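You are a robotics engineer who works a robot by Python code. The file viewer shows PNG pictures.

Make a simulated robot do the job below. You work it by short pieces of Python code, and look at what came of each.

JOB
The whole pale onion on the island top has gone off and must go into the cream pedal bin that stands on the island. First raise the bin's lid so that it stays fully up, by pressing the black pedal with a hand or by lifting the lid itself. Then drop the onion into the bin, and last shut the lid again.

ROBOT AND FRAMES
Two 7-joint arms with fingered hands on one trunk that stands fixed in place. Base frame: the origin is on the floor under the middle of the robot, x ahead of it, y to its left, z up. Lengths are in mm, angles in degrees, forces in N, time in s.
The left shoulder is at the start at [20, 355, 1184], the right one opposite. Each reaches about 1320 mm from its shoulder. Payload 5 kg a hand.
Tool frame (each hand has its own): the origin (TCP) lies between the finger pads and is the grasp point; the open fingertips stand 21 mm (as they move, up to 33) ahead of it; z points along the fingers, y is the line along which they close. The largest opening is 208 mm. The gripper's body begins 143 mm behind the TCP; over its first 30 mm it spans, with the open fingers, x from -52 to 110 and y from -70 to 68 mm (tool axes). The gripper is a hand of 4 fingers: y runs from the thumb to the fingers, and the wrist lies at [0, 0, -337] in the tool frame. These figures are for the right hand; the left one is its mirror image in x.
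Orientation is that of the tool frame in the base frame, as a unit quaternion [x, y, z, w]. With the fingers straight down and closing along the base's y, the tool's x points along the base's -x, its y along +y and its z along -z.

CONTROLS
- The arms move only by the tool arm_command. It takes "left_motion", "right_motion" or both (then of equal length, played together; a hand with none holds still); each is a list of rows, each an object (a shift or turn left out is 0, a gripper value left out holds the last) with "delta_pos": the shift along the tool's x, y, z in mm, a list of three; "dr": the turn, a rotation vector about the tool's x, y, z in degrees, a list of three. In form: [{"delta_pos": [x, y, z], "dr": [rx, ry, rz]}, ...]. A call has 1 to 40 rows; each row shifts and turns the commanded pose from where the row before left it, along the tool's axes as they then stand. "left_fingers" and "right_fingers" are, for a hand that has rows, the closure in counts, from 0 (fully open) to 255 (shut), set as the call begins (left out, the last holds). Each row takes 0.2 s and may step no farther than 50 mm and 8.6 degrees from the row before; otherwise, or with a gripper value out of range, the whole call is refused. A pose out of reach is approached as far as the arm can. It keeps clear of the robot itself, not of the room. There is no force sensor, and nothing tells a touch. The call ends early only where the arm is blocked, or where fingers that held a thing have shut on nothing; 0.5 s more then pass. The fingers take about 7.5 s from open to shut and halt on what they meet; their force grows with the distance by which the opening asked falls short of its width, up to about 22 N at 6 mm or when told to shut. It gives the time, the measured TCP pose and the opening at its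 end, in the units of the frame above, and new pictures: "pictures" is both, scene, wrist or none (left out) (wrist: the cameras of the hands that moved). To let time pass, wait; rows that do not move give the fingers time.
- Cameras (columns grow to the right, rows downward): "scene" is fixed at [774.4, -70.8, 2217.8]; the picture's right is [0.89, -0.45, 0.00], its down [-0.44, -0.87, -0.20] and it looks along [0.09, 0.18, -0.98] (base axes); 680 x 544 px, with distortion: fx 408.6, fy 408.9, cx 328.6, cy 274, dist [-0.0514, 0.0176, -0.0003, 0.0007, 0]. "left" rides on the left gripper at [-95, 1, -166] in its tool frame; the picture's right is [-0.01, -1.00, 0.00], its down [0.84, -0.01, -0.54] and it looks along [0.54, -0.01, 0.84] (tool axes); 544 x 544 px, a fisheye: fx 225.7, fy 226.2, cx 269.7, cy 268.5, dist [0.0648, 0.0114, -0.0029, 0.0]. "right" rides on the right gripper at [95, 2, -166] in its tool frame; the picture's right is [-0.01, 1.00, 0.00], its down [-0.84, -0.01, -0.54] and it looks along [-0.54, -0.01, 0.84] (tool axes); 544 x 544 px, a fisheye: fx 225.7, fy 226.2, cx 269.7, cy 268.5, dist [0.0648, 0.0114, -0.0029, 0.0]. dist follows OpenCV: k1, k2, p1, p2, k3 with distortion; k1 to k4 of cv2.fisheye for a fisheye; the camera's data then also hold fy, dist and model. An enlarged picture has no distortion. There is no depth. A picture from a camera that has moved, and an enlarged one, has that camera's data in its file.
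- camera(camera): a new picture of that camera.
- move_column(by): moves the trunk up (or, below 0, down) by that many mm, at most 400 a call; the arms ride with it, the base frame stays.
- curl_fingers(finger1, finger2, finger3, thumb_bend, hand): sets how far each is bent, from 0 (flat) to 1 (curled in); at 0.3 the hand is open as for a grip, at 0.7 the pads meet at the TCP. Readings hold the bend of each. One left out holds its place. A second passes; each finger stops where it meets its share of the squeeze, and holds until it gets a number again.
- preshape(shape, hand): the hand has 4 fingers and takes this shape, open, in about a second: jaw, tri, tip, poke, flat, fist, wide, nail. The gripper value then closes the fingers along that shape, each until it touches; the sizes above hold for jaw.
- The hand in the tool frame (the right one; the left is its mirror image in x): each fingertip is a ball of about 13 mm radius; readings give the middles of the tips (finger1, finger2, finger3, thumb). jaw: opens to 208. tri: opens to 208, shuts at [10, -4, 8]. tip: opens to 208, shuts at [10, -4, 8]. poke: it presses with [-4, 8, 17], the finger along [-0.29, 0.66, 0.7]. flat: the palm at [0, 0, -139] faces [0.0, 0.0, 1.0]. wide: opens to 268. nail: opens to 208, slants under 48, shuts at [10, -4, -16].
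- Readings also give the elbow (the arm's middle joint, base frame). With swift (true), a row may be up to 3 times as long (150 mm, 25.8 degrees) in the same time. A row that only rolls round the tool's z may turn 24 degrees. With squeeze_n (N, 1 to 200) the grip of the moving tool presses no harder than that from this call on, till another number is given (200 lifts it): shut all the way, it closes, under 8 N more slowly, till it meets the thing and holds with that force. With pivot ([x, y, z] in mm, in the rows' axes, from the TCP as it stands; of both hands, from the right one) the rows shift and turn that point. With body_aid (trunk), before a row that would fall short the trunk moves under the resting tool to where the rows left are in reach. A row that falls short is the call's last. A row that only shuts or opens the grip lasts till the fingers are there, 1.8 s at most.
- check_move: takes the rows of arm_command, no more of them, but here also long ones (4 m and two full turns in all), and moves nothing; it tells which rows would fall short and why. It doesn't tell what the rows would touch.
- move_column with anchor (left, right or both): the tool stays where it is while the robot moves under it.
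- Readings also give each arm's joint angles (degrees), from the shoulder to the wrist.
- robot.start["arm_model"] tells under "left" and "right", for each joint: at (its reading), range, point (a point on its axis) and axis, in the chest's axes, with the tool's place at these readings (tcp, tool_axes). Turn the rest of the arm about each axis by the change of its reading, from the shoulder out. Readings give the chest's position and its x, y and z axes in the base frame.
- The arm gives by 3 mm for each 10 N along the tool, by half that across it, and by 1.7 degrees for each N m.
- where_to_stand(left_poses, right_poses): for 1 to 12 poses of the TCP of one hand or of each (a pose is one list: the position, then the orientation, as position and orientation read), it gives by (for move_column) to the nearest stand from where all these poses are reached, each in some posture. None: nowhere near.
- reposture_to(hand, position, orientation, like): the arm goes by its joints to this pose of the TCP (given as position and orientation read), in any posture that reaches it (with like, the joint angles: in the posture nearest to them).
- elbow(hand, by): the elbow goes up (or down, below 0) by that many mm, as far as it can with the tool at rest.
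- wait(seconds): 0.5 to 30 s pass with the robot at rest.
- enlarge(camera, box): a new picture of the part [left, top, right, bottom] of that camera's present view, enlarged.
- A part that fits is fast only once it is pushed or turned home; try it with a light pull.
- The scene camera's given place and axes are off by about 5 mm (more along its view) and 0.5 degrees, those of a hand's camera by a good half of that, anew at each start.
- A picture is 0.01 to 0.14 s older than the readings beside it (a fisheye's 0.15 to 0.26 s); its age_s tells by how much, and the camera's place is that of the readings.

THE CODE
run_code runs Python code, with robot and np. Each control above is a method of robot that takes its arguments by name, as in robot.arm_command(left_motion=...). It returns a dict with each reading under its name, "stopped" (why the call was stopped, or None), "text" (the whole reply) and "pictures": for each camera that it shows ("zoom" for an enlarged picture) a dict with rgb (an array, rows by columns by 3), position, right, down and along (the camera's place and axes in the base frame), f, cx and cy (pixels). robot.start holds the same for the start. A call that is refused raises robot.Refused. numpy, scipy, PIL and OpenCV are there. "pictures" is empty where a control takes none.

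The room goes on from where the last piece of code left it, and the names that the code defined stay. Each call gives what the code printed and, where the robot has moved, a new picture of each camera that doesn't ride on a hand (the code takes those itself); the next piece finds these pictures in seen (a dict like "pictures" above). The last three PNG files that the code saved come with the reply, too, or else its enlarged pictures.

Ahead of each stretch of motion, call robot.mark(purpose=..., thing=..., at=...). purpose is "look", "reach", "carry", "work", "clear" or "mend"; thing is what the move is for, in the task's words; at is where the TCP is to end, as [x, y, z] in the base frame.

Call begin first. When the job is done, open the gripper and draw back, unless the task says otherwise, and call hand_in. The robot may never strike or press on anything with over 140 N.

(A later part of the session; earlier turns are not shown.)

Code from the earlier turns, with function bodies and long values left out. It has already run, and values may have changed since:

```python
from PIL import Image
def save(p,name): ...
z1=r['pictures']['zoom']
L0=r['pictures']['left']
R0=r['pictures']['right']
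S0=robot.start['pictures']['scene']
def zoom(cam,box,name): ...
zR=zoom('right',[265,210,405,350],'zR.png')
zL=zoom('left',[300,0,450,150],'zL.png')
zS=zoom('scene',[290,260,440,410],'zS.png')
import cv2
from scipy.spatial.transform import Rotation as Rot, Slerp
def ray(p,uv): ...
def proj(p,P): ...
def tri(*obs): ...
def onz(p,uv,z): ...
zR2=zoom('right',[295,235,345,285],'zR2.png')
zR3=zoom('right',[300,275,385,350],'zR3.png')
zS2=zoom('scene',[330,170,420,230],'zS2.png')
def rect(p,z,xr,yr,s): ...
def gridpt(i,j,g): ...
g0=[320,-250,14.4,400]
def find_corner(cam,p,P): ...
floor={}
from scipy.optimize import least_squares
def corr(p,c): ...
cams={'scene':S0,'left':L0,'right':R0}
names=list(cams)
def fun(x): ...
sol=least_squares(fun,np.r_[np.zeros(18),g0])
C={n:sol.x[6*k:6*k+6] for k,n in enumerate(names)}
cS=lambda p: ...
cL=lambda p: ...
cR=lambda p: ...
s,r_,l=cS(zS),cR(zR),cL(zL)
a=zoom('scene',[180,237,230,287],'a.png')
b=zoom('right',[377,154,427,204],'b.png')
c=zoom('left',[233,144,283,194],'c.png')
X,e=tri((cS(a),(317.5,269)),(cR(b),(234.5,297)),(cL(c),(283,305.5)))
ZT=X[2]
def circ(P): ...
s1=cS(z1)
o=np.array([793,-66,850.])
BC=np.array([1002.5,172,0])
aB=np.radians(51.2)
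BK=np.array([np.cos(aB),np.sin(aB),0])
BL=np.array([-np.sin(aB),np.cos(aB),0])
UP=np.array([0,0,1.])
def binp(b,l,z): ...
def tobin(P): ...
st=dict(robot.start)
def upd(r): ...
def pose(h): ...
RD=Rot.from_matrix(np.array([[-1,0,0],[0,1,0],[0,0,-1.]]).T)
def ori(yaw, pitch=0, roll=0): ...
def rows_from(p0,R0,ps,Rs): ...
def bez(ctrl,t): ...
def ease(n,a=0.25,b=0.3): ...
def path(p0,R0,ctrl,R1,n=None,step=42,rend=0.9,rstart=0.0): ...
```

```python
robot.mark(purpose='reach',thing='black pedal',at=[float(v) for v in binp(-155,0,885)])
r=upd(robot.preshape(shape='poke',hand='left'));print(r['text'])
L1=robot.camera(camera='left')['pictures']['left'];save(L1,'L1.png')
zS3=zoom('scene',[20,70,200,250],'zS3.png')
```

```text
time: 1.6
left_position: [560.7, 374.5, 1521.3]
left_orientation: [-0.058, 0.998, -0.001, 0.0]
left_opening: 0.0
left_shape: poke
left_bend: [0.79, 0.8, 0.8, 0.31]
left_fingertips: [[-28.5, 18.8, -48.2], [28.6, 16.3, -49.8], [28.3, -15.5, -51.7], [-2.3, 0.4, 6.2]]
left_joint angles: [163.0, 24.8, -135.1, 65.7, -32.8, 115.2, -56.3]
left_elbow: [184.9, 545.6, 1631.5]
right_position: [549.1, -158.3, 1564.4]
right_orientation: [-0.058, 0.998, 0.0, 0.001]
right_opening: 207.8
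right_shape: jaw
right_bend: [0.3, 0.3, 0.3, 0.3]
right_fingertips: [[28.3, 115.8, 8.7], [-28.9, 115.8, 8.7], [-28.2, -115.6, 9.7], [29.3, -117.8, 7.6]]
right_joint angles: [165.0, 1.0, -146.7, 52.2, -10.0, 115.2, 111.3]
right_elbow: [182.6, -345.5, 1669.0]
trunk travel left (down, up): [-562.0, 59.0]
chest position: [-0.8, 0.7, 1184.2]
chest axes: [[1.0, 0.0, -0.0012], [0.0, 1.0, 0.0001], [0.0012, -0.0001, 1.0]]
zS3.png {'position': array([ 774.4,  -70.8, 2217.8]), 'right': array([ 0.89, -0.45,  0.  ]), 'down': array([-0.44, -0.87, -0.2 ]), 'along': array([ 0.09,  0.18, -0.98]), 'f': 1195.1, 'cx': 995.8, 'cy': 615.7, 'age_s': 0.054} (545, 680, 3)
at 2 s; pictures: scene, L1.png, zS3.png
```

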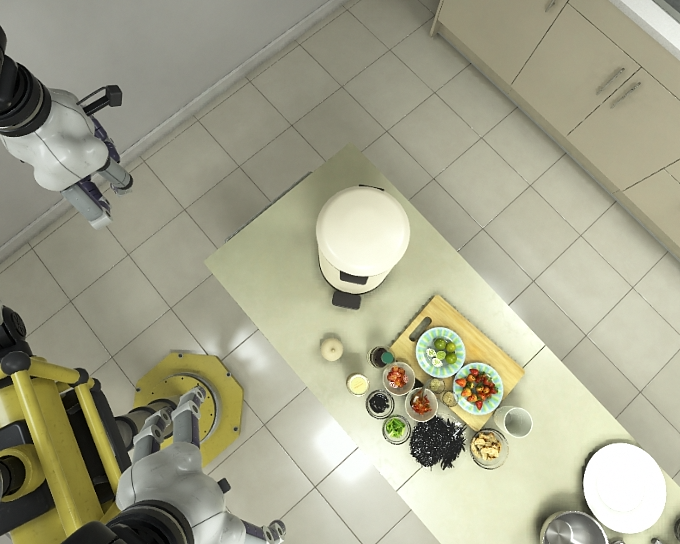

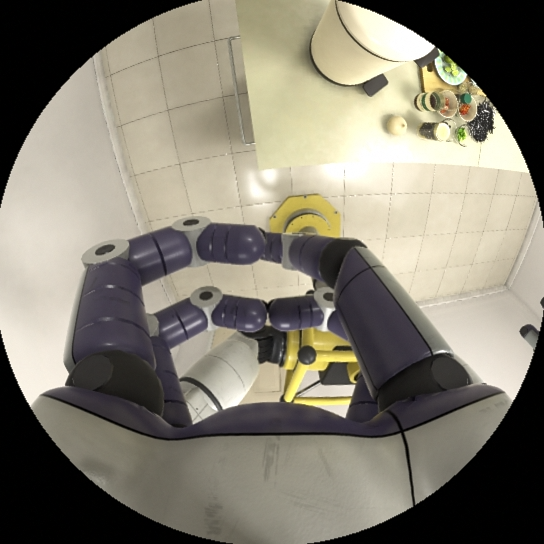

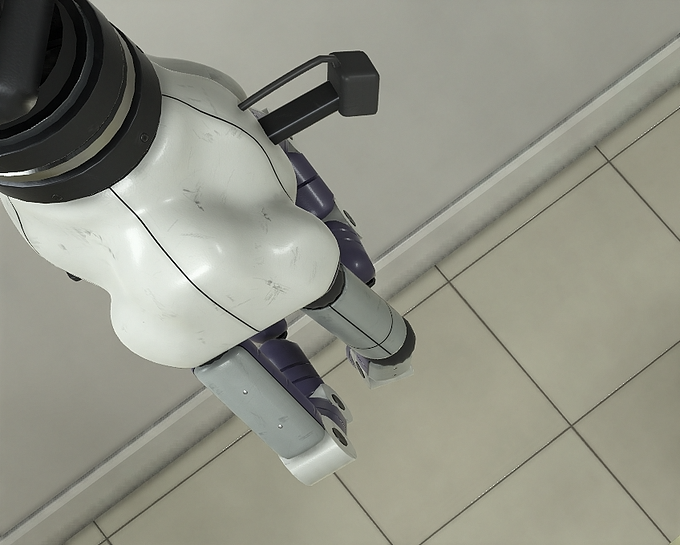

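```python
def seg(a,b,r,n=6): return [list(np.array(a)+(np.array(b)-np.array(a))*t)+[r] for t in np.linspace(0,1,n)]
def body(sx):
    S=seg([0,0,-200],[0,0,-340],66,8)+[[0,0,-340,85]]
    for x in(-29,29):
        for y in(-45,45): S+=[[x,y,-160,32]]
    return S+seg([sx*50,0,-175],[sx*95,0,-170],22,3)
HP=body(-1)
for x,sy in((-29,1),(29,1),(29,-1)):
    HP+=seg([x,sy*50,-135],[x,sy*88,-58],21)+seg([x,sy*88,-58],[x,sy*48,-42],19)+seg([x,sy*48,-42],[x,sy*17,-50],15)
HP+=seg([-29,-50,-135],[-29,-58,-45],20)+seg([-29,-58,-45],[-12,-22,-17],17)+seg([-12,-22,-17],[-2,0,6],13,3)
HP=np.array(HP,float)
def dcyl(P,c,r,z0,z1):
    dr=np.hypot(P[:,0]-c[0],P[:,1]-c[1])-r;dz=np.maximum(z0-P[:,2],P[:,2]-z1)
    return np.hypot(np.maximum(dr,0),np.maximum(dz,0))+np.minimum(np.maximum(dr,dz),0)
OBS={'bin':(BC,121,820,1175),'lid':(BC,125,1170,1205),'tab':(binp(-112,0,0),42,1170,1180),'onion':([793,-66],37,820,893),'jar':([816,-197],38,820,951),'bottle':([918,-157],40,820,1000),'neck':([918,-157],20,820,1068),'bowl':([925,-245],52,820,890),'island':([1000,0],500,0,820)}
def clear(H,ps,Rs,obs=None):
    out={}
    for n,o in (obs or OBS).items():
        d=[(dcyl(p+R.apply(H[:,:3]),*o)-H[:,3]).min() for p,R in zip(ps,Rs)];out[n]=(round(min(d)),int(np.argmin(d)))
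    return out
RP=ori(35,33,-5);TIP=np.array([-2.3,0.4,6.2])
T=binp(-155,0,885)-RP.apply(TIP)
rows,ps,Rs=path(*pose('left'),[T+[-190,20,330],T+[-40,-25,90],T],RP,rend=0.85)
print(len(rows),clear(HP,ps,Rs));print(clear(HP,[T-[0,0,45]],[RP]))
print(clear(HP,ps,Rs,{'rh':([549,-158],135,1540,1950)}))
print(robot.check_move(left_motion=rows)['text'])
```

```text
26 {'bin': (11, 25), 'lid': (54, 20), 'tab': (32, 20), 'onion': (50, 23), 'jar': (93, 21), 'bottle': (42, 23), 'neck': (62, 23), 'bowl': (125, 25), 'island': (52, 25)}
{'bin': (11, 0), 'lid': (117, 0), 'tab': (109, 0), 'onion': (25, 0), 'jar': (86, 0), 'bottle': (44, 0), 'neck': (64, 0), 'bowl': (120, 0), 'island': (7, 0)}
{'rh': (25, 13)}
every row is in reach
left fingertips at the last pose, as now bent (base frame): [[888.0, 67.0, 943.0], [848.0, 38.0, 912.0], [864.0, 10.0, 916.0], [905.0, 52.0, 883.0]]
at 2 s; pictures: scene
```

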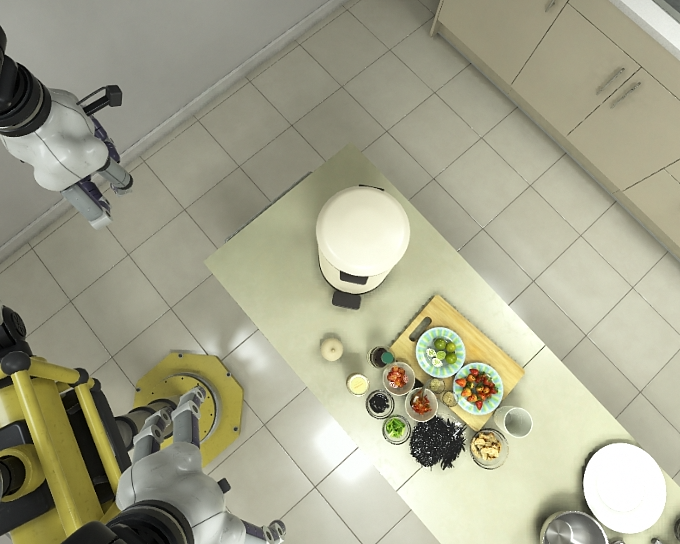

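```python
RP=ori(35,36,-3)
T=binp(-155,0,890)-RP.apply(TIP)
rows,ps,Rs=path(*pose('left'),[T+[-190,70,300],T+[-50,-30,100],T],RP,rstart=0.08,rend=0.88)
cl=clear(HP,ps,Rs);rh=clear(HP,ps,Rs,{'rh':([549,-158],135,1540,1950)});print(len(rows),cl,rh)
ck=robot.check_move(left_motion=rows)['text'];print(ck)
if 'every row' in ck and min(v[0] for v in cl.values())>12 and rh['rh'][0]>25:
    robot.mark(purpose='reach',thing='black pedal',at=[float(v) for v in T])
    r=upd(robot.arm_command(left_motion=rows,pictures='wrist'));print(r['text']);L2=r['pictures']['left'];save(L2,'L2.png')
    R2=robot.camera(camera='right')['pictures']['right'];save(R2,'R2.png')
    p,R=pose('left');print(T,p,tobin(p+R.apply(st['left_fingertips'][3])))
```

```text
26 {'bin': (14, 25), 'lid': (64, 21), 'tab': (41, 20), 'onion': (50, 23), 'jar': (91, 25), 'bottle': (40, 23), 'neck': (60, 23), 'bowl': (122, 25), 'island': (57, 25)} {'rh': (39, 13)}
every row is in reach
left fingertips at the last pose, as now bent (base frame): [[886.0, 64.0, 948.0], [848.0, 36.0, 914.0], [865.0, 8.0, 917.0], [906.0, 53.0, 888.0]]
time: 7.3
left_position: [900.8, 51.3, 890.6]
left_orientation: [-0.278, 0.909, 0.071, 0.302]
left_opening: 0.0
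left_shape: poke
left_bend: [0.81, 0.81, 0.8, 0.3]
left_fingertips: [[-29.0, 17.9, -52.2], [29.1, 17.7, -52.8], [29.3, -17.7, -52.2], [-0.4, 0.1, 8.9]]
left_joint angles: [113.0, -1.6, -127.3, 76.4, -94.0, 69.1, 21.9]
left_elbow: [496.1, 311.5, 1359.7]
right_position: [549.1, -158.3, 1564.5]
right_orientation: [-0.058, 0.998, 0.001, 0.001]
right_opening: 207.8
right_shape: jaw
right_bend: [0.3, 0.3, 0.3, 0.3]
right_fingertips: [[28.3, 115.8, 8.7], [-28.9, 115.8, 8.7], [-28.2, -115.6, 9.7], [29.3, -117.8, 7.6]]
right_joint angles: [165.0, 1.0, -146.7, 52.1, -10.0, 115.3, 111.3]
right_elbow: [182.6, -345.5, 1669.0]
left joints allow a turn about the tool's z of: [190.0, -150.0]
trunk travel left (down, up): [-562.0, 59.0]
chest position: [-0.8, 0.8, 1183.7]
chest axes: [[1.0, -0.0001, -0.0012], [0.0001, 1.0, 0.0], [0.0012, 0.0, 1.0]]
[900.9   47.98 893.67] [900.8  51.3 890.6] [-152.55    1.75  883.65]
at 7 s; pictures: scene, L2.png, R2.png
```

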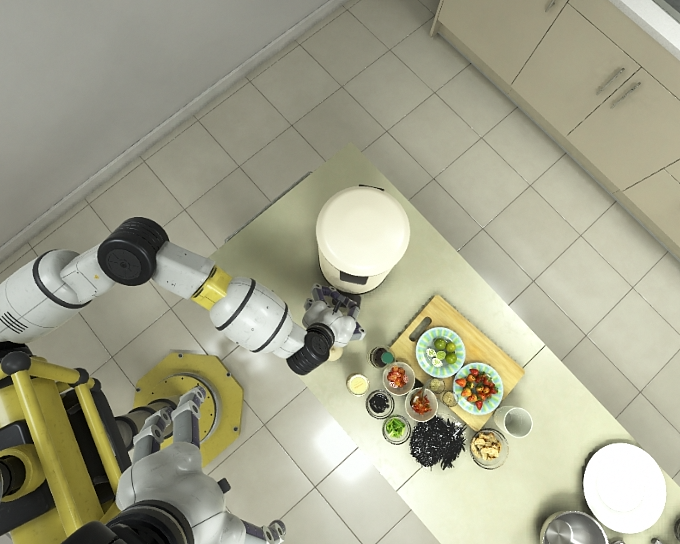

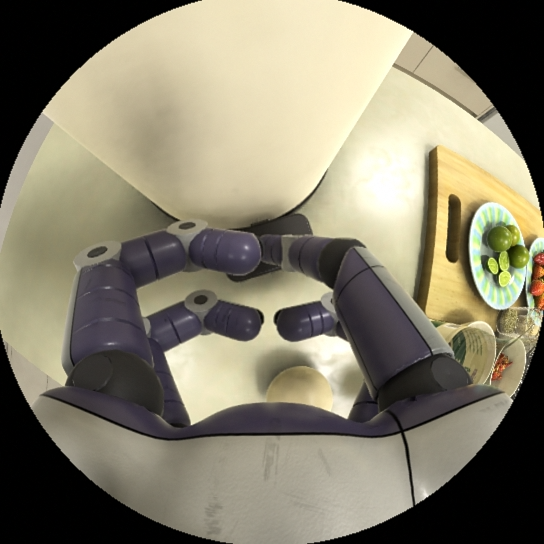

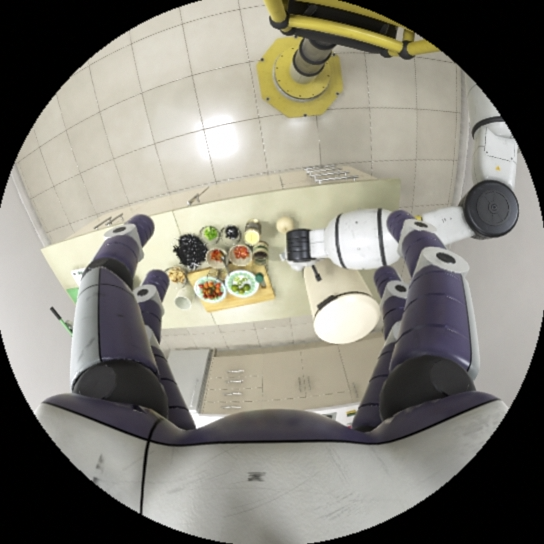

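```python
zP2=zoom('left',[200,190,340,330],'zP2.png')
def over(p,polys,name):
    im=np.asarray(p['rgb']).astype(np.uint8).copy()
    for P in polys:
        uv=proj(p,P).round().astype(np.int32)
        if len(uv)==1: cv2.circle(im,tuple(int(v) for v in uv[0]),4,(0,255,0),1)
        else: cv2.polylines(im,[uv],True,(255,0,0),1)
    Image.fromarray(im).save(name)
p,R=pose('left')
ring=lambda r,z:[binp(r*np.cos(t),r*np.sin(t),z) for t in np.linspace(0,2*np.pi,60)]
over(cL(zP2),[[binp(-171,46,857),binp(-171,-46,857),binp(-123.5,-46,857),binp(-123.5,46,857)],[p+R.apply(st['left_fingertips'][3])],ring(121,820)],'zP2.png')
```

```text
zP2.png {'position': array([ 879.1,   45.4, 1080.8]), 'right': array([ 0.56, -0.83,  0.05]), 'down': array([-0.83, -0.56, -0.06]), 'along': array([ 0.08, -0.01, -1.  ]), 'f': 826.0, 'cx': 270.8, 'cy': 306.4, 'age_s': 0.189} (544, 544, 3)
at 7 s; pictures: zP2.png
```

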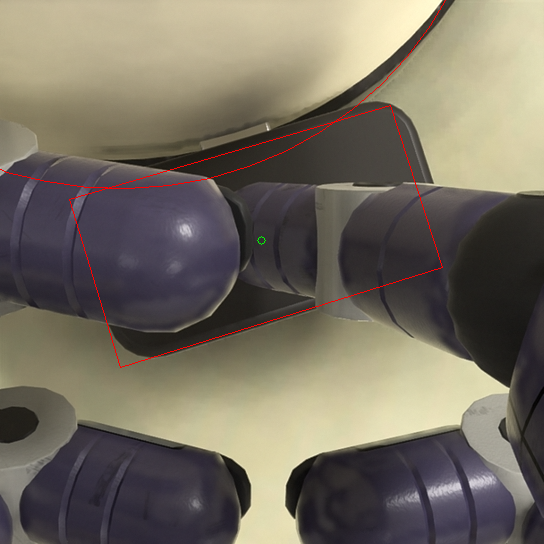

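```python
def line(h,d,n,w=None):
    p,R=pose(h);u=np.linspace(0,1,n+1)[1:] if w is None else np.cumsum(w)/np.sum(w)
    return rows_from(p,R,[p+np.array(d)*x for x in u],[R]*len(u)),p+np.array(d)
def tipL():
    p,R=pose('left');return p+R.apply(st['left_fingertips'][3])
rows,T=line('left',-28*UP-2*BK,6,[6,6,4,4,4,4])
robot.mark(purpose='work',thing='black pedal',at=[float(v) for v in T])
r=upd(robot.arm_command(left_motion=rows));print(r['stopped'],st['left_position'],st['left_orientation'],st['left_fingertips'],tobin(tipL()))
zP3=zoom('left',[200,190,340,330],'zP3.png');zR4=zoom('right',[265,230,425,390],'zR4.png');zS5=zoom('scene',[280,150,460,330],'zS5.png')
```

```text
None [901.7, 49.1, 871.5] [-0.278, 0.908, 0.07, 0.305] [[-29.0, 17.9, -52.2], [29.1, 17.7, -52.8], [29.3, -17.7, -52.2], [-1.0, 1.3, 7.7]] [-153.5     0.9   865.85]
zP3.png {'position': array([ 878.8,   43.5, 1058.9]), 'right': array([ 0.56, -0.83,  0.05]), 'down': array([-0.83, -0.56, -0.07]), 'along': array([ 0.08, -0.  , -1.  ]), 'f': 826.0, 'cx': 270.8, 'cy': 306.4, 'age_s': 0.18} (544, 544, 3)
zR4.png {'position': array([ 453. , -167.2, 1731. ]), 'right': array([-0.1 ,  0.99,  0.  ]), 'down': array([0.84, 0.08, 0.54]), 'along': array([ 0.54,  0.06, -0.84]), 'f': 612.8, 'cx': 13.7, 'cy': 125.1, 'age_s': 0.242} (544, 544, 3)
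zS5.png {'position': array([ 774.4,  -70.8, 2217.8]), 'right': array([ 0.89, -0.45,  0.  ]), 'down': array([-0.44, -0.87, -0.2 ]), 'along': array([ 0.09,  0.18, -0.98]), 'f': 1228.6, 'cx': 214.2, 'cy': 375.8, 'age_s': 0.061} (545, 680, 3)
at 9 s; pictures: scene, zP3.png, zR4.png, zS5.png
```

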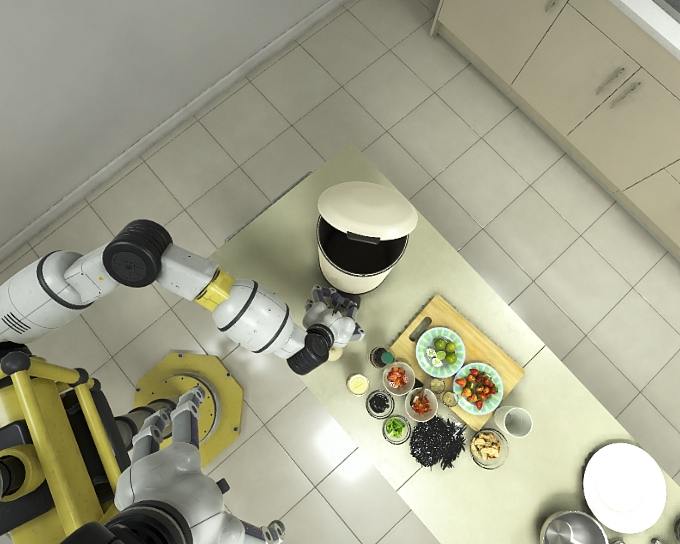

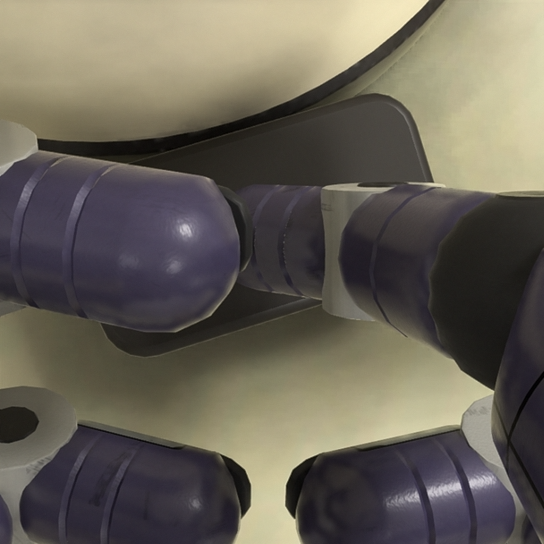

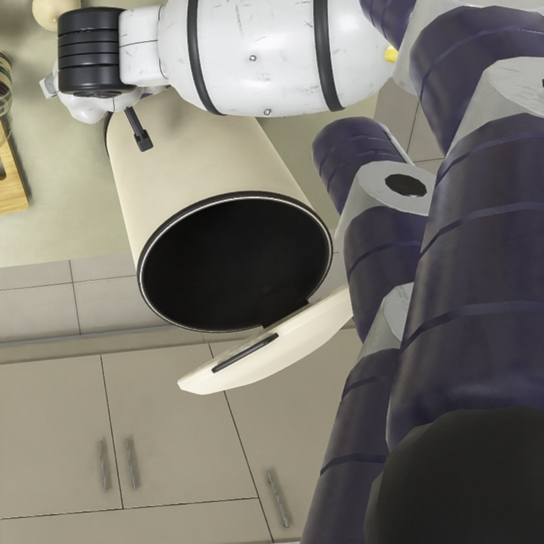

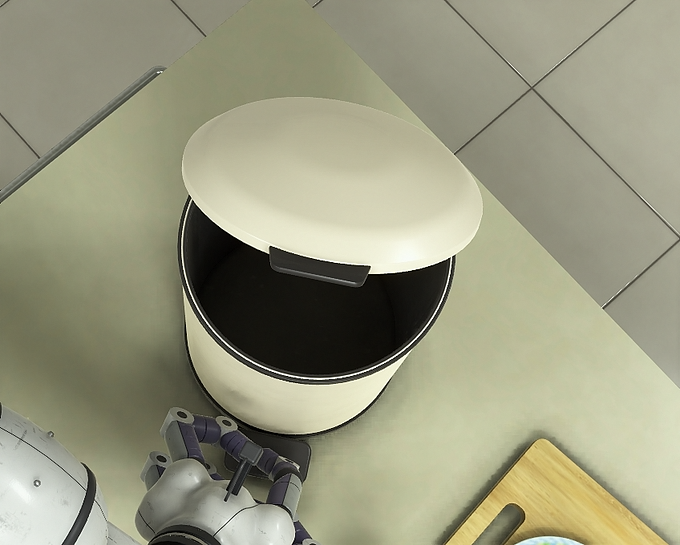

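```python
X,e=tri((cS(zS5),(316,279)),(cR(zR4),(246,354)));print('tab',tobin(X),e)
rows,T=line('left',-8*UP,4)
robot.mark(purpose='work',thing='black pedal',at=[float(v) for v in T])
r=upd(robot.arm_command(left_motion=rows));print(r['stopped'],st['left_position'],st['left_orientation'],st['left_fingertips'],tobin(tipL()))
zP3=zoom('left',[200,190,340,330],'zP3.png');zR4=zoom('right',[265,230,425,390],'zR4.png');zS5=zoom('scene',[280,130,460,310],'zS5.png')
```

```text
tab [ -77.47    1.71 1338.18] [2.9, 2.9]
None [900.7, 50.1, 862.4] [-0.278, 0.909, 0.07, 0.304] [[-29.0, 17.9, -52.2], [29.1, 17.7, -52.8], [29.3, -17.7, -52.2], [0.9, -9.0, 7.5]] [-158.12   -7.01  856.2 ]
zP3.png {'position': array([ 876.8,   44.8, 1051.1]), 'right': array([ 0.56, -0.83,  0.05]), 'down': array([-0.83, -0.56, -0.06]), 'along': array([ 0.08, -0.01, -1.  ]), 'f': 826.0, 'cx': 270.8, 'cy': 306.4, 'age_s': 0.171} (544, 544, 3)
zR4.png {'position': array([ 453.3, -167.3, 1730.9]), 'right': array([-0.1 ,  0.99,  0.  ]), 'down': array([0.84, 0.08, 0.54]), 'along': array([ 0.54,  0.06, -0.84]), 'f': 612.8, 'cx': 13.7, 'cy': 125.1, 'age_s': 0.232} (544, 544, 3)
zS5.png {'position': array([ 774.4,  -70.8, 2217.8]), 'right': array([ 0.89, -0.45,  0.  ]), 'down': array([-0.44, -0.87, -0.2 ]), 'along': array([ 0.09,  0.18, -0.98]), 'f': 1227.4, 'cx': 214.2, 'cy': 436.5, 'age_s': 0.051} (545, 680, 3)
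at 11 s; pictures: scene, zP3.png, zR4.png, zS5.png
```

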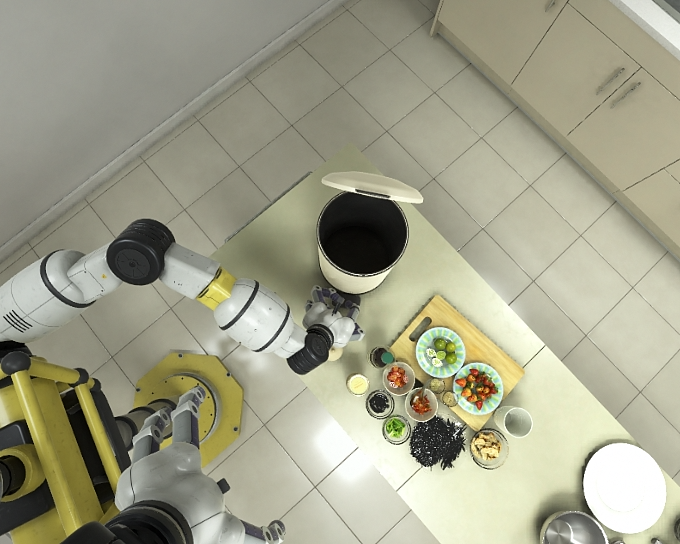

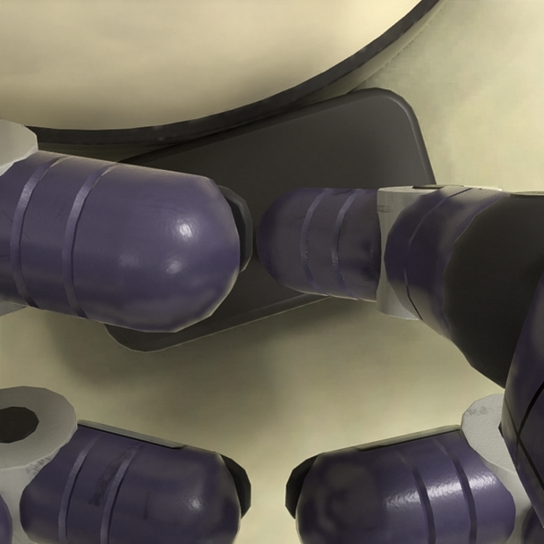

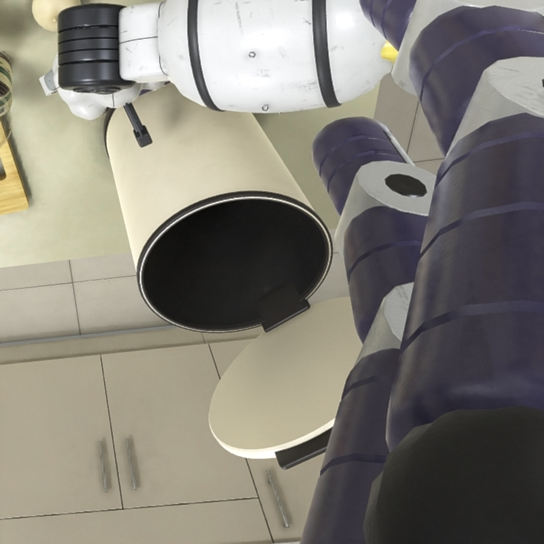

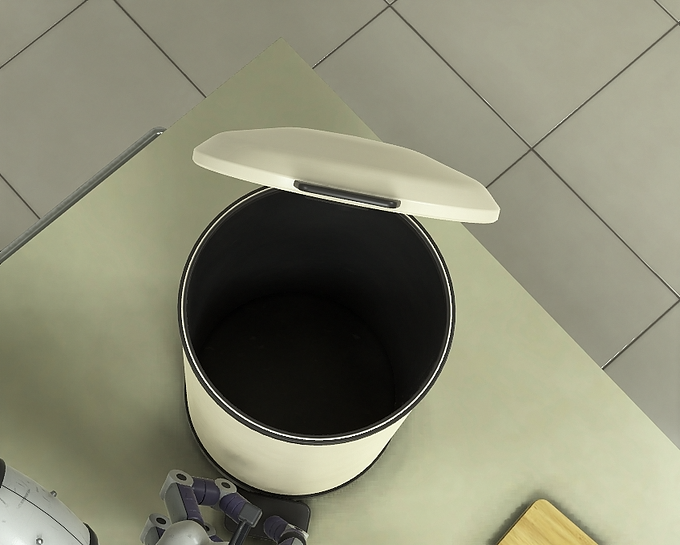

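```python
HB,HZ=124,1176
def lidp(ang,rad,l=0,h=0):
    a=np.radians(ang);return binp(HB-rad*np.cos(a)+h*np.sin(a),l,HZ+rad*np.sin(a)+h*np.cos(a))
def lidang(p,uv,rad=267):
    A=np.arange(-5,130,0.25);e=np.linalg.norm(proj(p,[lidp(a,rad) for a in A])-uv,axis=1);return A[e.argmin()],e.min()
print(lidang(cS(zS5),(348,194)))
rows,T=line('left',-8*UP+1*BK,4)
robot.mark(purpose='work',thing='black pedal',at=[float(v) for v in T])
r=upd(robot.arm_command(left_motion=rows));print(r['stopped'],st['left_position'],st['left_orientation'],st['left_fingertips'],tobin(tipL()))
zP3=zoom('left',[200,190,340,330],'zP3.png');zR4=zoom('right',[265,230,425,390],'zR4.png');zS5=zoom('scene',[280,130,460,310],'zS5.png')
```

```text
(np.float64(63.75), np.float64(0.8118467195567242))
None [902.0, 45.7, 856.6] [-0.278, 0.908, 0.066, 0.305] [[-29.0, 17.9, -52.2], [29.1, 17.7, -52.8], [29.3, -17.7, -52.2], [-2.0, -2.5, 6.8]] [-156.89   -5.14  852.43]
zP3.png {'position': array([ 879.1,   44.8, 1044.7]), 'right': array([ 0.55, -0.83,  0.06]), 'down': array([-0.83, -0.56, -0.06]), 'along': array([ 0.09, -0.01, -1.  ]), 'f': 826.0, 'cx': 270.8, 'cy': 306.4, 'age_s': 0.199} (544, 544, 3)
zR4.png {'position': array([ 452.7, -167.2, 1730.9]), 'right': array([-0.1 ,  0.99,  0.  ]), 'down': array([0.84, 0.08, 0.54]), 'along': array([ 0.54,  0.05, -0.84]), 'f': 612.8, 'cx': 13.7, 'cy': 125.1, 'age_s': 0.228} (544, 544, 3)
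zS5.png {'position': array([ 774.4,  -70.8, 2217.8]), 'right': array([ 0.89, -0.45,  0.  ]), 'down': array([-0.44, -0.87, -0.2 ]), 'along': array([ 0.09,  0.18, -0.98]), 'f': 1227.4, 'cx': 214.2, 'cy': 436.5, 'age_s': 0.081} (545, 680, 3)
at 13 s; pictures: scene, zP3.png, zR4.png, zS5.png
```

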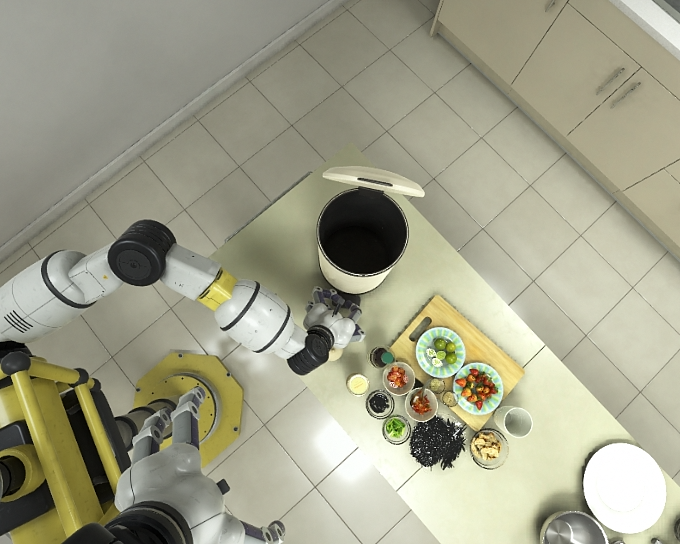

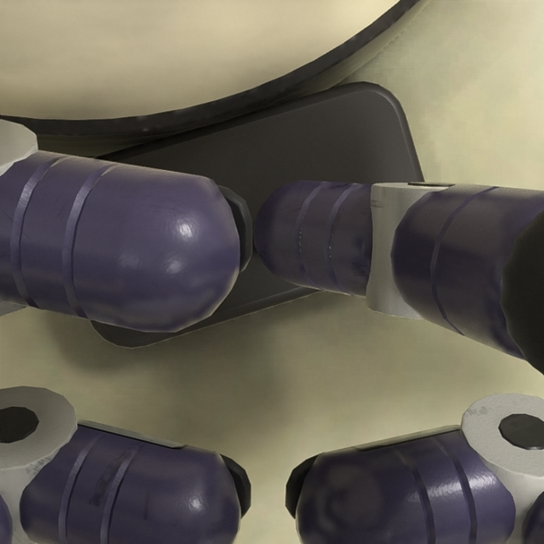

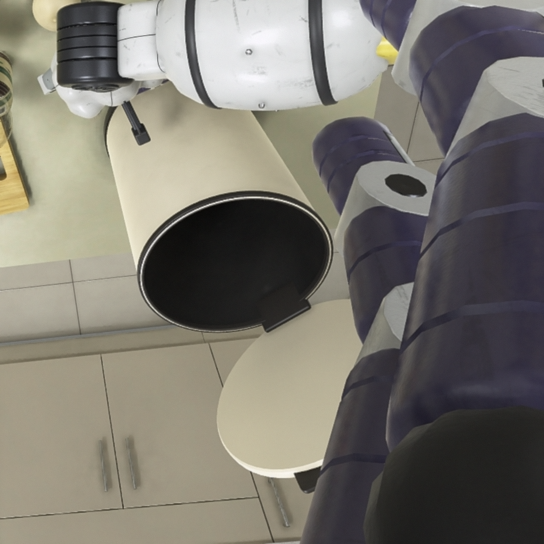

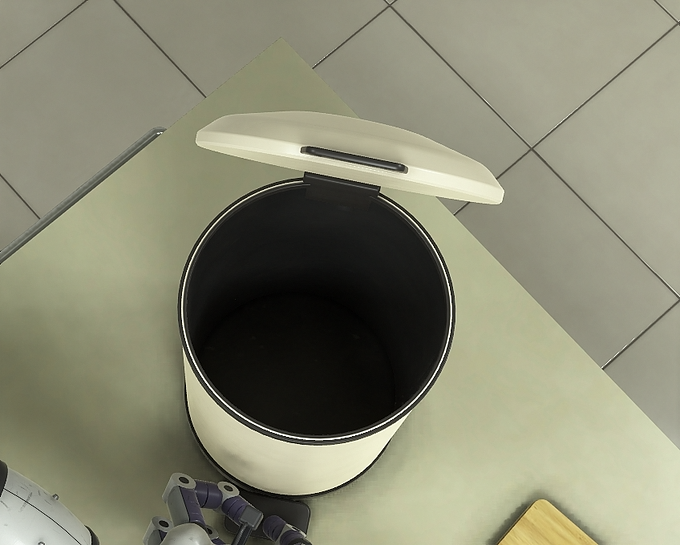

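```python
print(lidang(cS(zS5),(355,158)))
rows,T=line('left',-7*UP,3)
robot.mark(purpose='work',thing='black pedal',at=[float(v) for v in T])
r=upd(robot.arm_command(left_motion=rows));print(r['stopped'],st['left_position'],st['left_orientation'],st['left_fingertips'],st['left_bend'],tobin(tipL()))
zP3=zoom('left',[200,190,380,370],'zP3.png');zR4=zoom('right',[265,230,425,390],'zR4.png');zS5=zoom('scene',[280,130,460,310],'zS5.png')
```

```text
(np.float64(69.0), np.float64(0.3968373384853635))
None [902.0, 45.5, 856.3] [-0.278, 0.908, 0.067, 0.307] [[-29.0, 17.9, -52.2], [29.1, 17.7, -52.8], [29.3, -17.7, -52.2], [-0.7, 5.3, 6.1]] [0.81, 0.81, 0.8, 0.31] [-156.      2.58  851.56]
zP3.png {'position': array([ 877.7,   42.3, 1045.1]), 'right': array([ 0.56, -0.83,  0.06]), 'down': array([-0.83, -0.56, -0.07]), 'along': array([ 0.09, -0.01, -1.  ]), 'f': 609.2, 'cx': 205.2, 'cy': 233.9, 'age_s': 0.196} (544, 544, 3)
zR4.png {'position': array([ 451.9, -166.7, 1732. ]), 'right': array([-0.1 ,  0.99,  0.  ]), 'down': array([0.84, 0.08, 0.54]), 'along': array([ 0.54,  0.06, -0.84]), 'f': 612.8, 'cx': 13.7, 'cy': 125.1, 'age_s': 0.225} (544, 544, 3)
zS5.png {'position': array([ 774.4,  -70.8, 2217.8]), 'right': array([ 0.89, -0.45,  0.  ]), 'down': array([-0.44, -0.87, -0.2 ]), 'along': array([ 0.09,  0.18, -0.98]), 'f': 1227.4, 'cx': 214.2, 'cy': 436.5, 'age_s': 0.111} (545, 680, 3)
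at 14 s; pictures: scene, zP3.png, zR4.png, zS5.png
```

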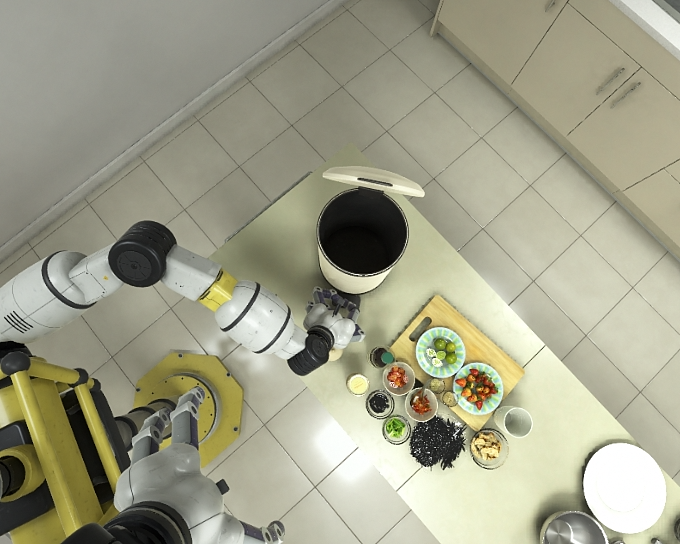

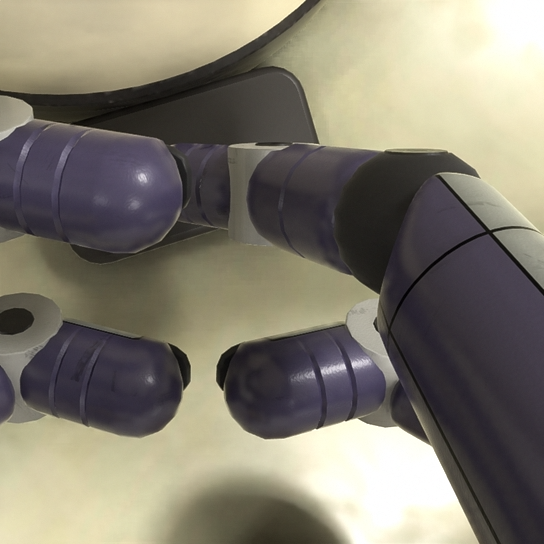

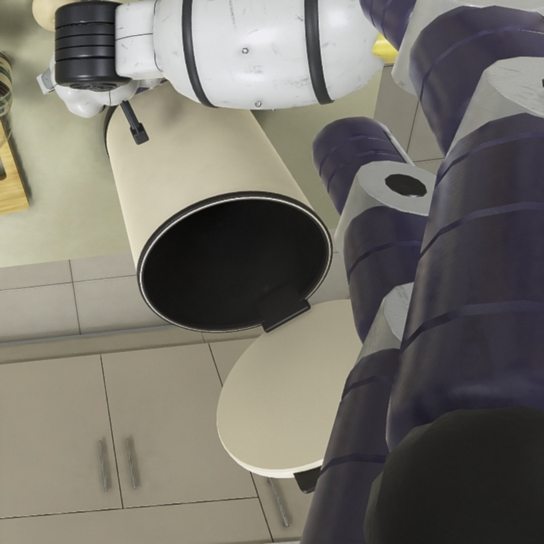

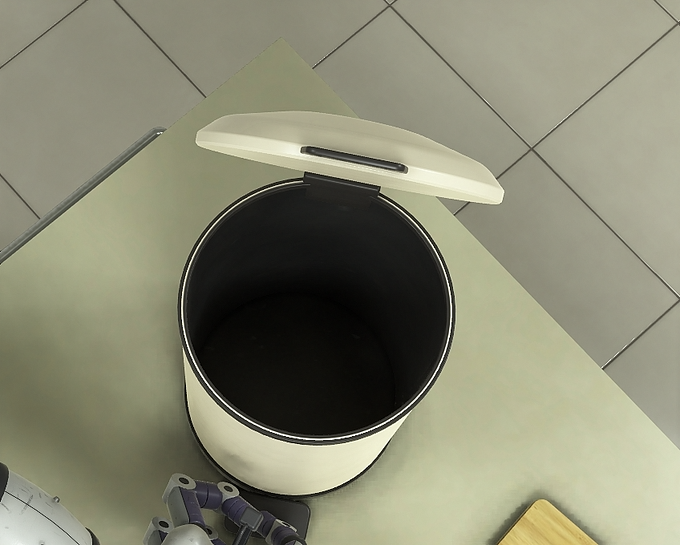

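```python
rows,T=line('left',40*UP,5,[6,6,8,10,10])
robot.mark(purpose='clear',thing='black pedal',at=[901.,50.,880.])
r=upd(robot.arm_command(left_motion=rows));print(r['stopped'],st['left_position'],st['left_orientation'],st['left_fingertips'],st['left_bend'],tobin(tipL()))
zP3=zoom('left',[200,190,380,370],'zP3.png');zR4=zoom('right',[265,230,425,390],'zR4.png');zS5=zoom('scene',[280,130,460,310],'zS5.png')
```

```text
None [900.6, 50.8, 883.3] [-0.278, 0.91, 0.07, 0.301] [[-29.0, 17.9, -52.2], [29.1, 17.7, -52.8], [29.3, -17.7, -52.2], [1.0, -12.3, 11.0]] [0.81, 0.81, 0.8, 0.13] [-156.85  -10.32  874.3 ]
zP3.png {'position': array([ 879.7,   48.4, 1072.2]), 'right': array([ 0.56, -0.83,  0.05]), 'down': array([-0.83, -0.56, -0.06]), 'along': array([ 0.08, -0.01, -1.  ]), 'f': 609.2, 'cx': 205.2, 'cy': 233.9, 'age_s': 0.187} (544, 544, 3)
zR4.png {'position': array([ 453.2, -167.8, 1732. ]), 'right': array([-0.1,  1. , -0. ]), 'down': array([0.84, 0.08, 0.54]), 'along': array([ 0.54,  0.05, -0.84]), 'f': 612.8, 'cx': 13.7, 'cy': 125.1, 'age_s': 0.248} (544, 544, 3)
zS5.png {'position': array([ 774.4,  -70.8, 2217.8]), 'right': array([ 0.89, -0.45,  0.  ]), 'down': array([-0.44, -0.87, -0.2 ]), 'along': array([ 0.09,  0.18, -0.98]), 'f': 1227.4, 'cx': 214.2, 'cy': 436.5, 'age_s': 0.067} (545, 680, 3)
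at 16 s; pictures: scene, zP3.png, zR4.png, zS5.png
```

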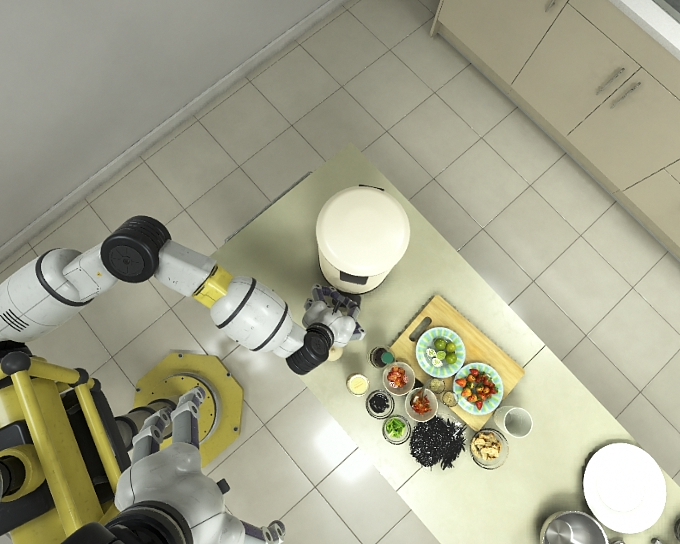

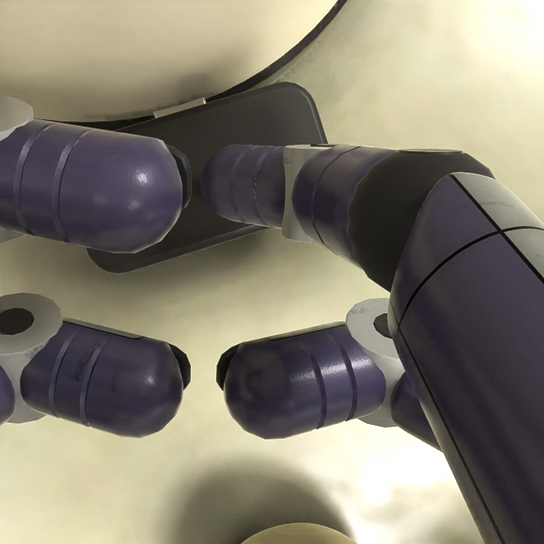

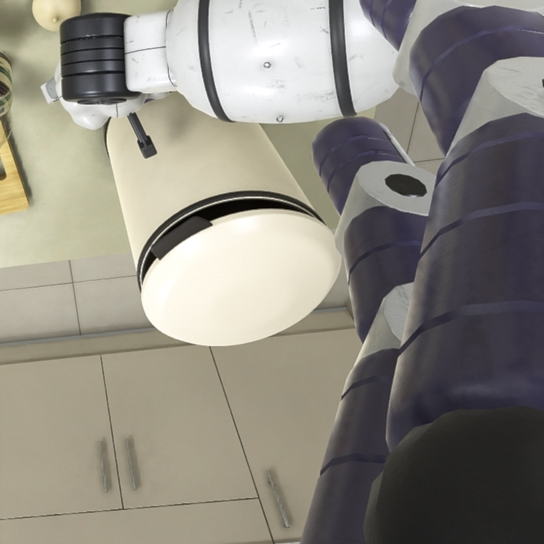

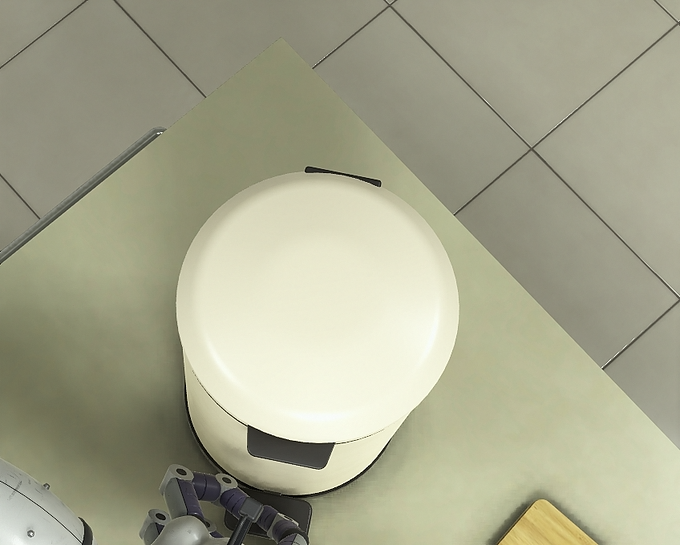

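```python
TIP=np.array([0,0,8.])
def ori2(yaw,pitch,spin): return ori(yaw,pitch)*Rot.from_euler('z',spin,degrees=True)
for yaw,pit,sp in [(30,85,30),(25,80,40),(30,90,0)]:
    RT=ori2(yaw,pit,sp);T=binp(-140,0,1138)-RT.apply(TIP);p,R=pose('left')
    rows,ps,Rs=path(p,R,[p+60*UP-25*BK,T-70*UP-30*BK,T],RT,rstart=0.05,rend=0.95)
    print('finger',tobin(BC+RT.apply([.29,.66,.7])),len(rows),clear(HP,ps,Rs))
    ps2=[lidp(a,255,0,-20)-RT.apply(TIP) for a in range(10,111,10)]
    print(robot.check_move(left_motion=rows+rows_from(T,RT,ps2,[RT]*len(ps2)))['text'])
    print(clear(HP,ps2,[RT]*len(ps2),{'rh':([549,-158],135,1540,1950),'bin':OBS['bin']}))
```

```text
finger [0.92 0.41 0.02] 12 {'bin': (8, 11), 'lid': (22, 11), 'tab': (15, 11), 'onion': (49, 1), 'jar': (81, 3), 'bottle': (35, 3), 'neck': (55, 3), 'bowl': (122, 1), 'island': (53, 0)}
every row is in reach
left fingertips at the last pose, as now bent (base frame): [[1070.0, 291.0, 1461.0], [1052.0, 314.0, 1411.0], [1066.0, 287.0, 1393.0], [1121.0, 320.0, 1423.0]]
{'rh': (53, 5), 'bin': (17, 0)}
finger [0.96 0.3  0.08] 13 {'bin': (8, 12), 'lid': (22, 12), 'tab': (9, 10), 'onion': (49, 1), 'jar': (81, 3), 'bottle': (37, 3), 'neck': (57, 3), 'bowl': (122, 1), 'island': (52, 0)}
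every row is in reach
left fingertips at the last pose, as now bent (base frame): [[1074.0, 292.0, 1466.0], [1052.0, 322.0, 1422.0], [1060.0, 296.0, 1399.0], [1122.0, 319.0, 1423.0]]
{'rh': (36, 5), 'bin': (17, 0)}
finger [ 0.89  0.36 -0.29] 11 {'bin': (8, 10), 'lid': (21, 10), 'tab': (10, 10), 'onion': (50, 0), 'jar': (85, 2), 'bottle': (33, 3), 'neck': (53, 4), 'bowl': (123, 0), 'island': (54, 0)}
every row is in reach
left fingertips at the last pose, as now bent (base frame): [[1059.0, 305.0, 1451.0], [1060.0, 305.0, 1393.0], [1078.0, 273.0, 1393.0], [1121.0, 320.0, 1423.0]]
{'rh': (80, 5), 'bin': (17, 0)}
at 16 s; pictures: scene
```

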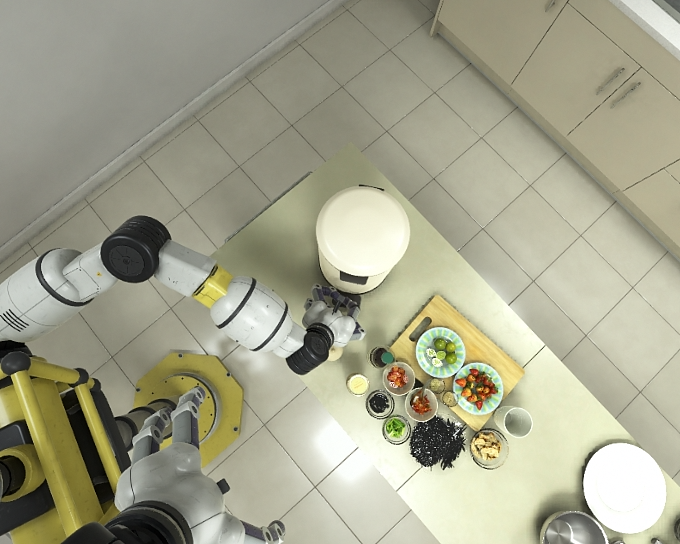

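```python
RT=ori2(30,88,30);T=binp(-144,0,1138)-RT.apply(TIP);p,R=pose('left')
rows,ps,Rs=path(p,R,[p+60*UP-25*BK,T-70*UP-30*BK,T],RT,rstart=0.05,rend=0.95)
print(clear(HP,ps,Rs))
robot.mark(purpose='reach',thing="bin's lid",at=[float(v) for v in T])
r=upd(robot.arm_command(left_motion=rows,pictures='wrist'));print(r['text']);L3=r['pictures']['left'];save(L3,'L3.png');print(T,tobin(tipL()))
zP3=zoom('left',[190,170,370,350],'zP3.png');zR4=zoom('right',[285,255,365,335],'zR4.png');zS5=zoom('scene',[315,245,395,325],'zS5.png')
```

```text
{'bin': (12, 12), 'lid': (24, 12), 'tab': (17, 12), 'onion': (49, 1), 'jar': (79, 3), 'bottle': (34, 3), 'neck': (54, 3), 'bowl': (122, 2), 'island': (52, 0)}
time: 19.0
left_position: [906.3, 54.4, 1135.5]
left_orientation: [0.001, 0.72, 0.347, 0.602]
left_opening: 0.0
left_shape: poke
left_bend: [0.81, 0.81, 0.8, 0.3]
left_fingertips: [[-29.0, 17.9, -52.2], [29.1, 17.7, -52.8], [29.3, -17.7, -52.2], [-0.1, 0.8, 9.2]]
left_joint angles: [121.8, -10.5, -132.6, 88.1, -128.6, 96.2, 9.4]
left_elbow: [454.6, 234.8, 1422.7]
right_position: [548.0, -157.5, 1565.8]
right_orientation: [-0.058, 0.998, 0.001, 0.001]
right_opening: 207.8
right_shape: jaw
right_bend: [0.3, 0.3, 0.3, 0.3]
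right_fingertips: [[28.3, 115.8, 8.7], [-28.9, 115.8, 8.7], [-28.2, -115.6, 9.7], [29.3, -117.8, 7.6]]
right_joint angles: [165.0, 1.0, -146.6, 52.1, -10.1, 115.2, 111.3]
right_elbow: [183.4, -343.6, 1665.6]
left joints allow a turn about the tool's z of: [20.0, -180.0]
trunk travel left (down, up): [-562.0, 59.0]
chest position: [-0.3, 0.1, 1184.6]
chest axes: [[1.0, 0.0, -0.0013], [0.0, 1.0, 0.0], [0.0013, 0.0, 1.0]]
[ 905.35   55.78 1138.28] [-143.11   -1.47 1135.66]
zP3.png {'position': array([ 787.5,  -65.6, 1224.3]), 'right': array([ 0.42, -0.76, -0.49]), 'down': array([-0.69,  0.07, -0.72]), 'along': array([ 0.58,  0.64, -0.5 ]), 'f': 616.8, 'cx': 237.8, 'cy': 299.9, 'age_s': 0.177} (544, 544, 3)
zR4.png {'position': array([ 453.6, -166. , 1731.7]), 'right': array([-0.1,  1. ,  0. ]), 'down': array([0.84, 0.08, 0.54]), 'along': array([ 0.54,  0.05, -0.84]), 'f': 1406.2, 'cx': -95.5, 'cy': 93.4, 'age_s': 0.239} (544, 544, 3)
zS5.png {'position': array([ 774.4,  -70.8, 2217.8]), 'right': array([ 0.89, -0.45,  0.  ]), 'down': array([-0.44, -0.87, -0.2 ]), 'along': array([ 0.09,  0.18, -0.98]), 'f': 2782.1, 'cx': 159.9, 'cy': 197.5, 'age_s': 0.058} (545, 680, 3)
at 19 s; pictures: scene, zP3.png, zR4.png, zS5.png
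```

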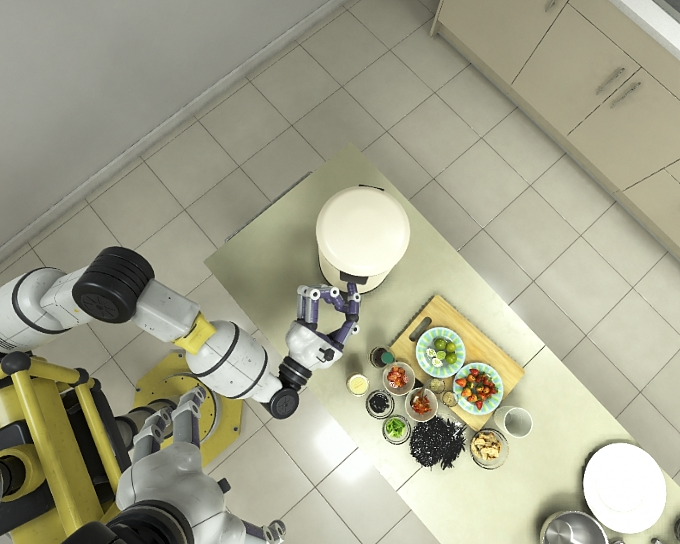

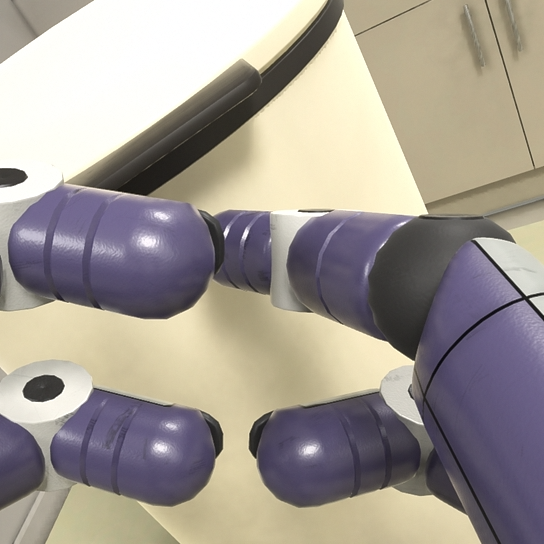

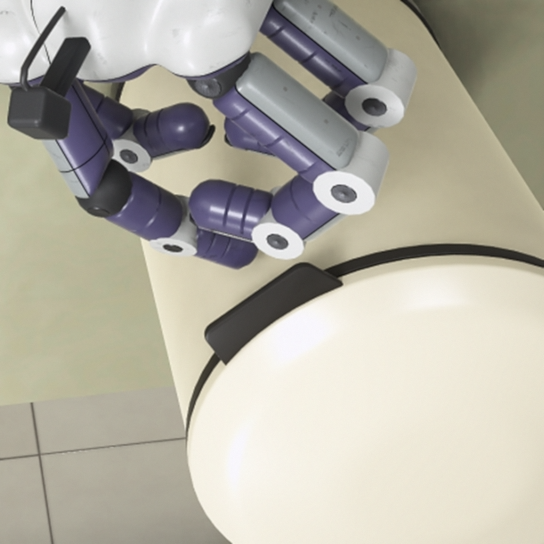

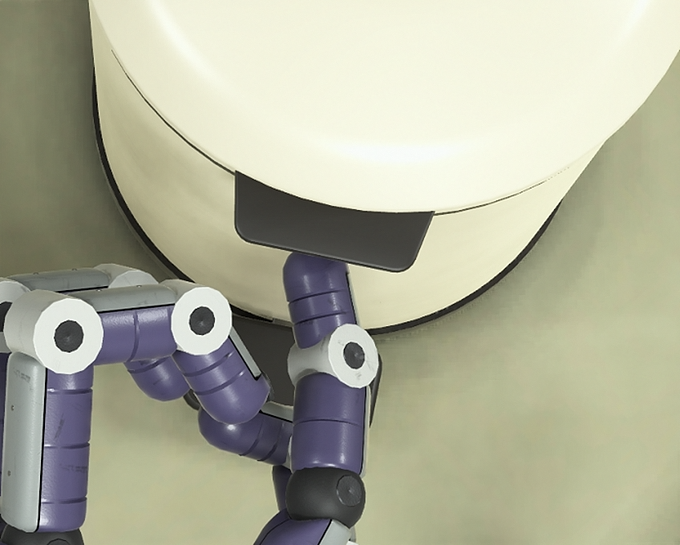

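```python
tp=tipL()
def ball(p,c,r):
    d=c-p['position'];d/=np.linalg.norm(d);u=np.cross(d,[1,0,0]);u/=np.linalg.norm(u);v=np.cross(d,u)
    return [c+r*(np.cos(t)*u+np.sin(t)*v) for t in np.linspace(0,2*np.pi,30)]
tab=[binp(-146,35,1176),binp(-146,-35,1176),binp(-118,-38,1176),binp(-118,38,1176)]
for p,n in((cL(zP3),'a.png'),(cR(zR4),'b.png'),(cS(zS5),'c.png')): over(p,[tab,ball(p,tp,13),ring(121,1170)],n)
print(tobin(tri((cS(zS5),(411,266)),(cR(zR4),(207,337)),(cL(zP3),(243,62)))[0]),tri((cS(zS5),(411,266)),(cR(zR4),(207,337)),(cL(zP3),(243,62)))[1])
X,e=tri((cS(zS5),(354,356)),(cR(zR4),(172,248)),(cL(zP3),(314,210)));print(tobin(X),e)
X,e=tri((cS(zS5),(315,277)),(cR(zR4),(236,247)),(cL(zP3),(248,250)));print(tobin(X),e)
```

```text
[-142.59  -32.92 1182.72] [1.6, 1.7, 1.8]
[-175.46  -21.08 1147.75] [1.0, 1.9, 1.3]
[-144.97   -1.93 1135.51] [1.1, 0.7, 1.5]
at 19 s; pictures: a.png, b.png, c.png
```

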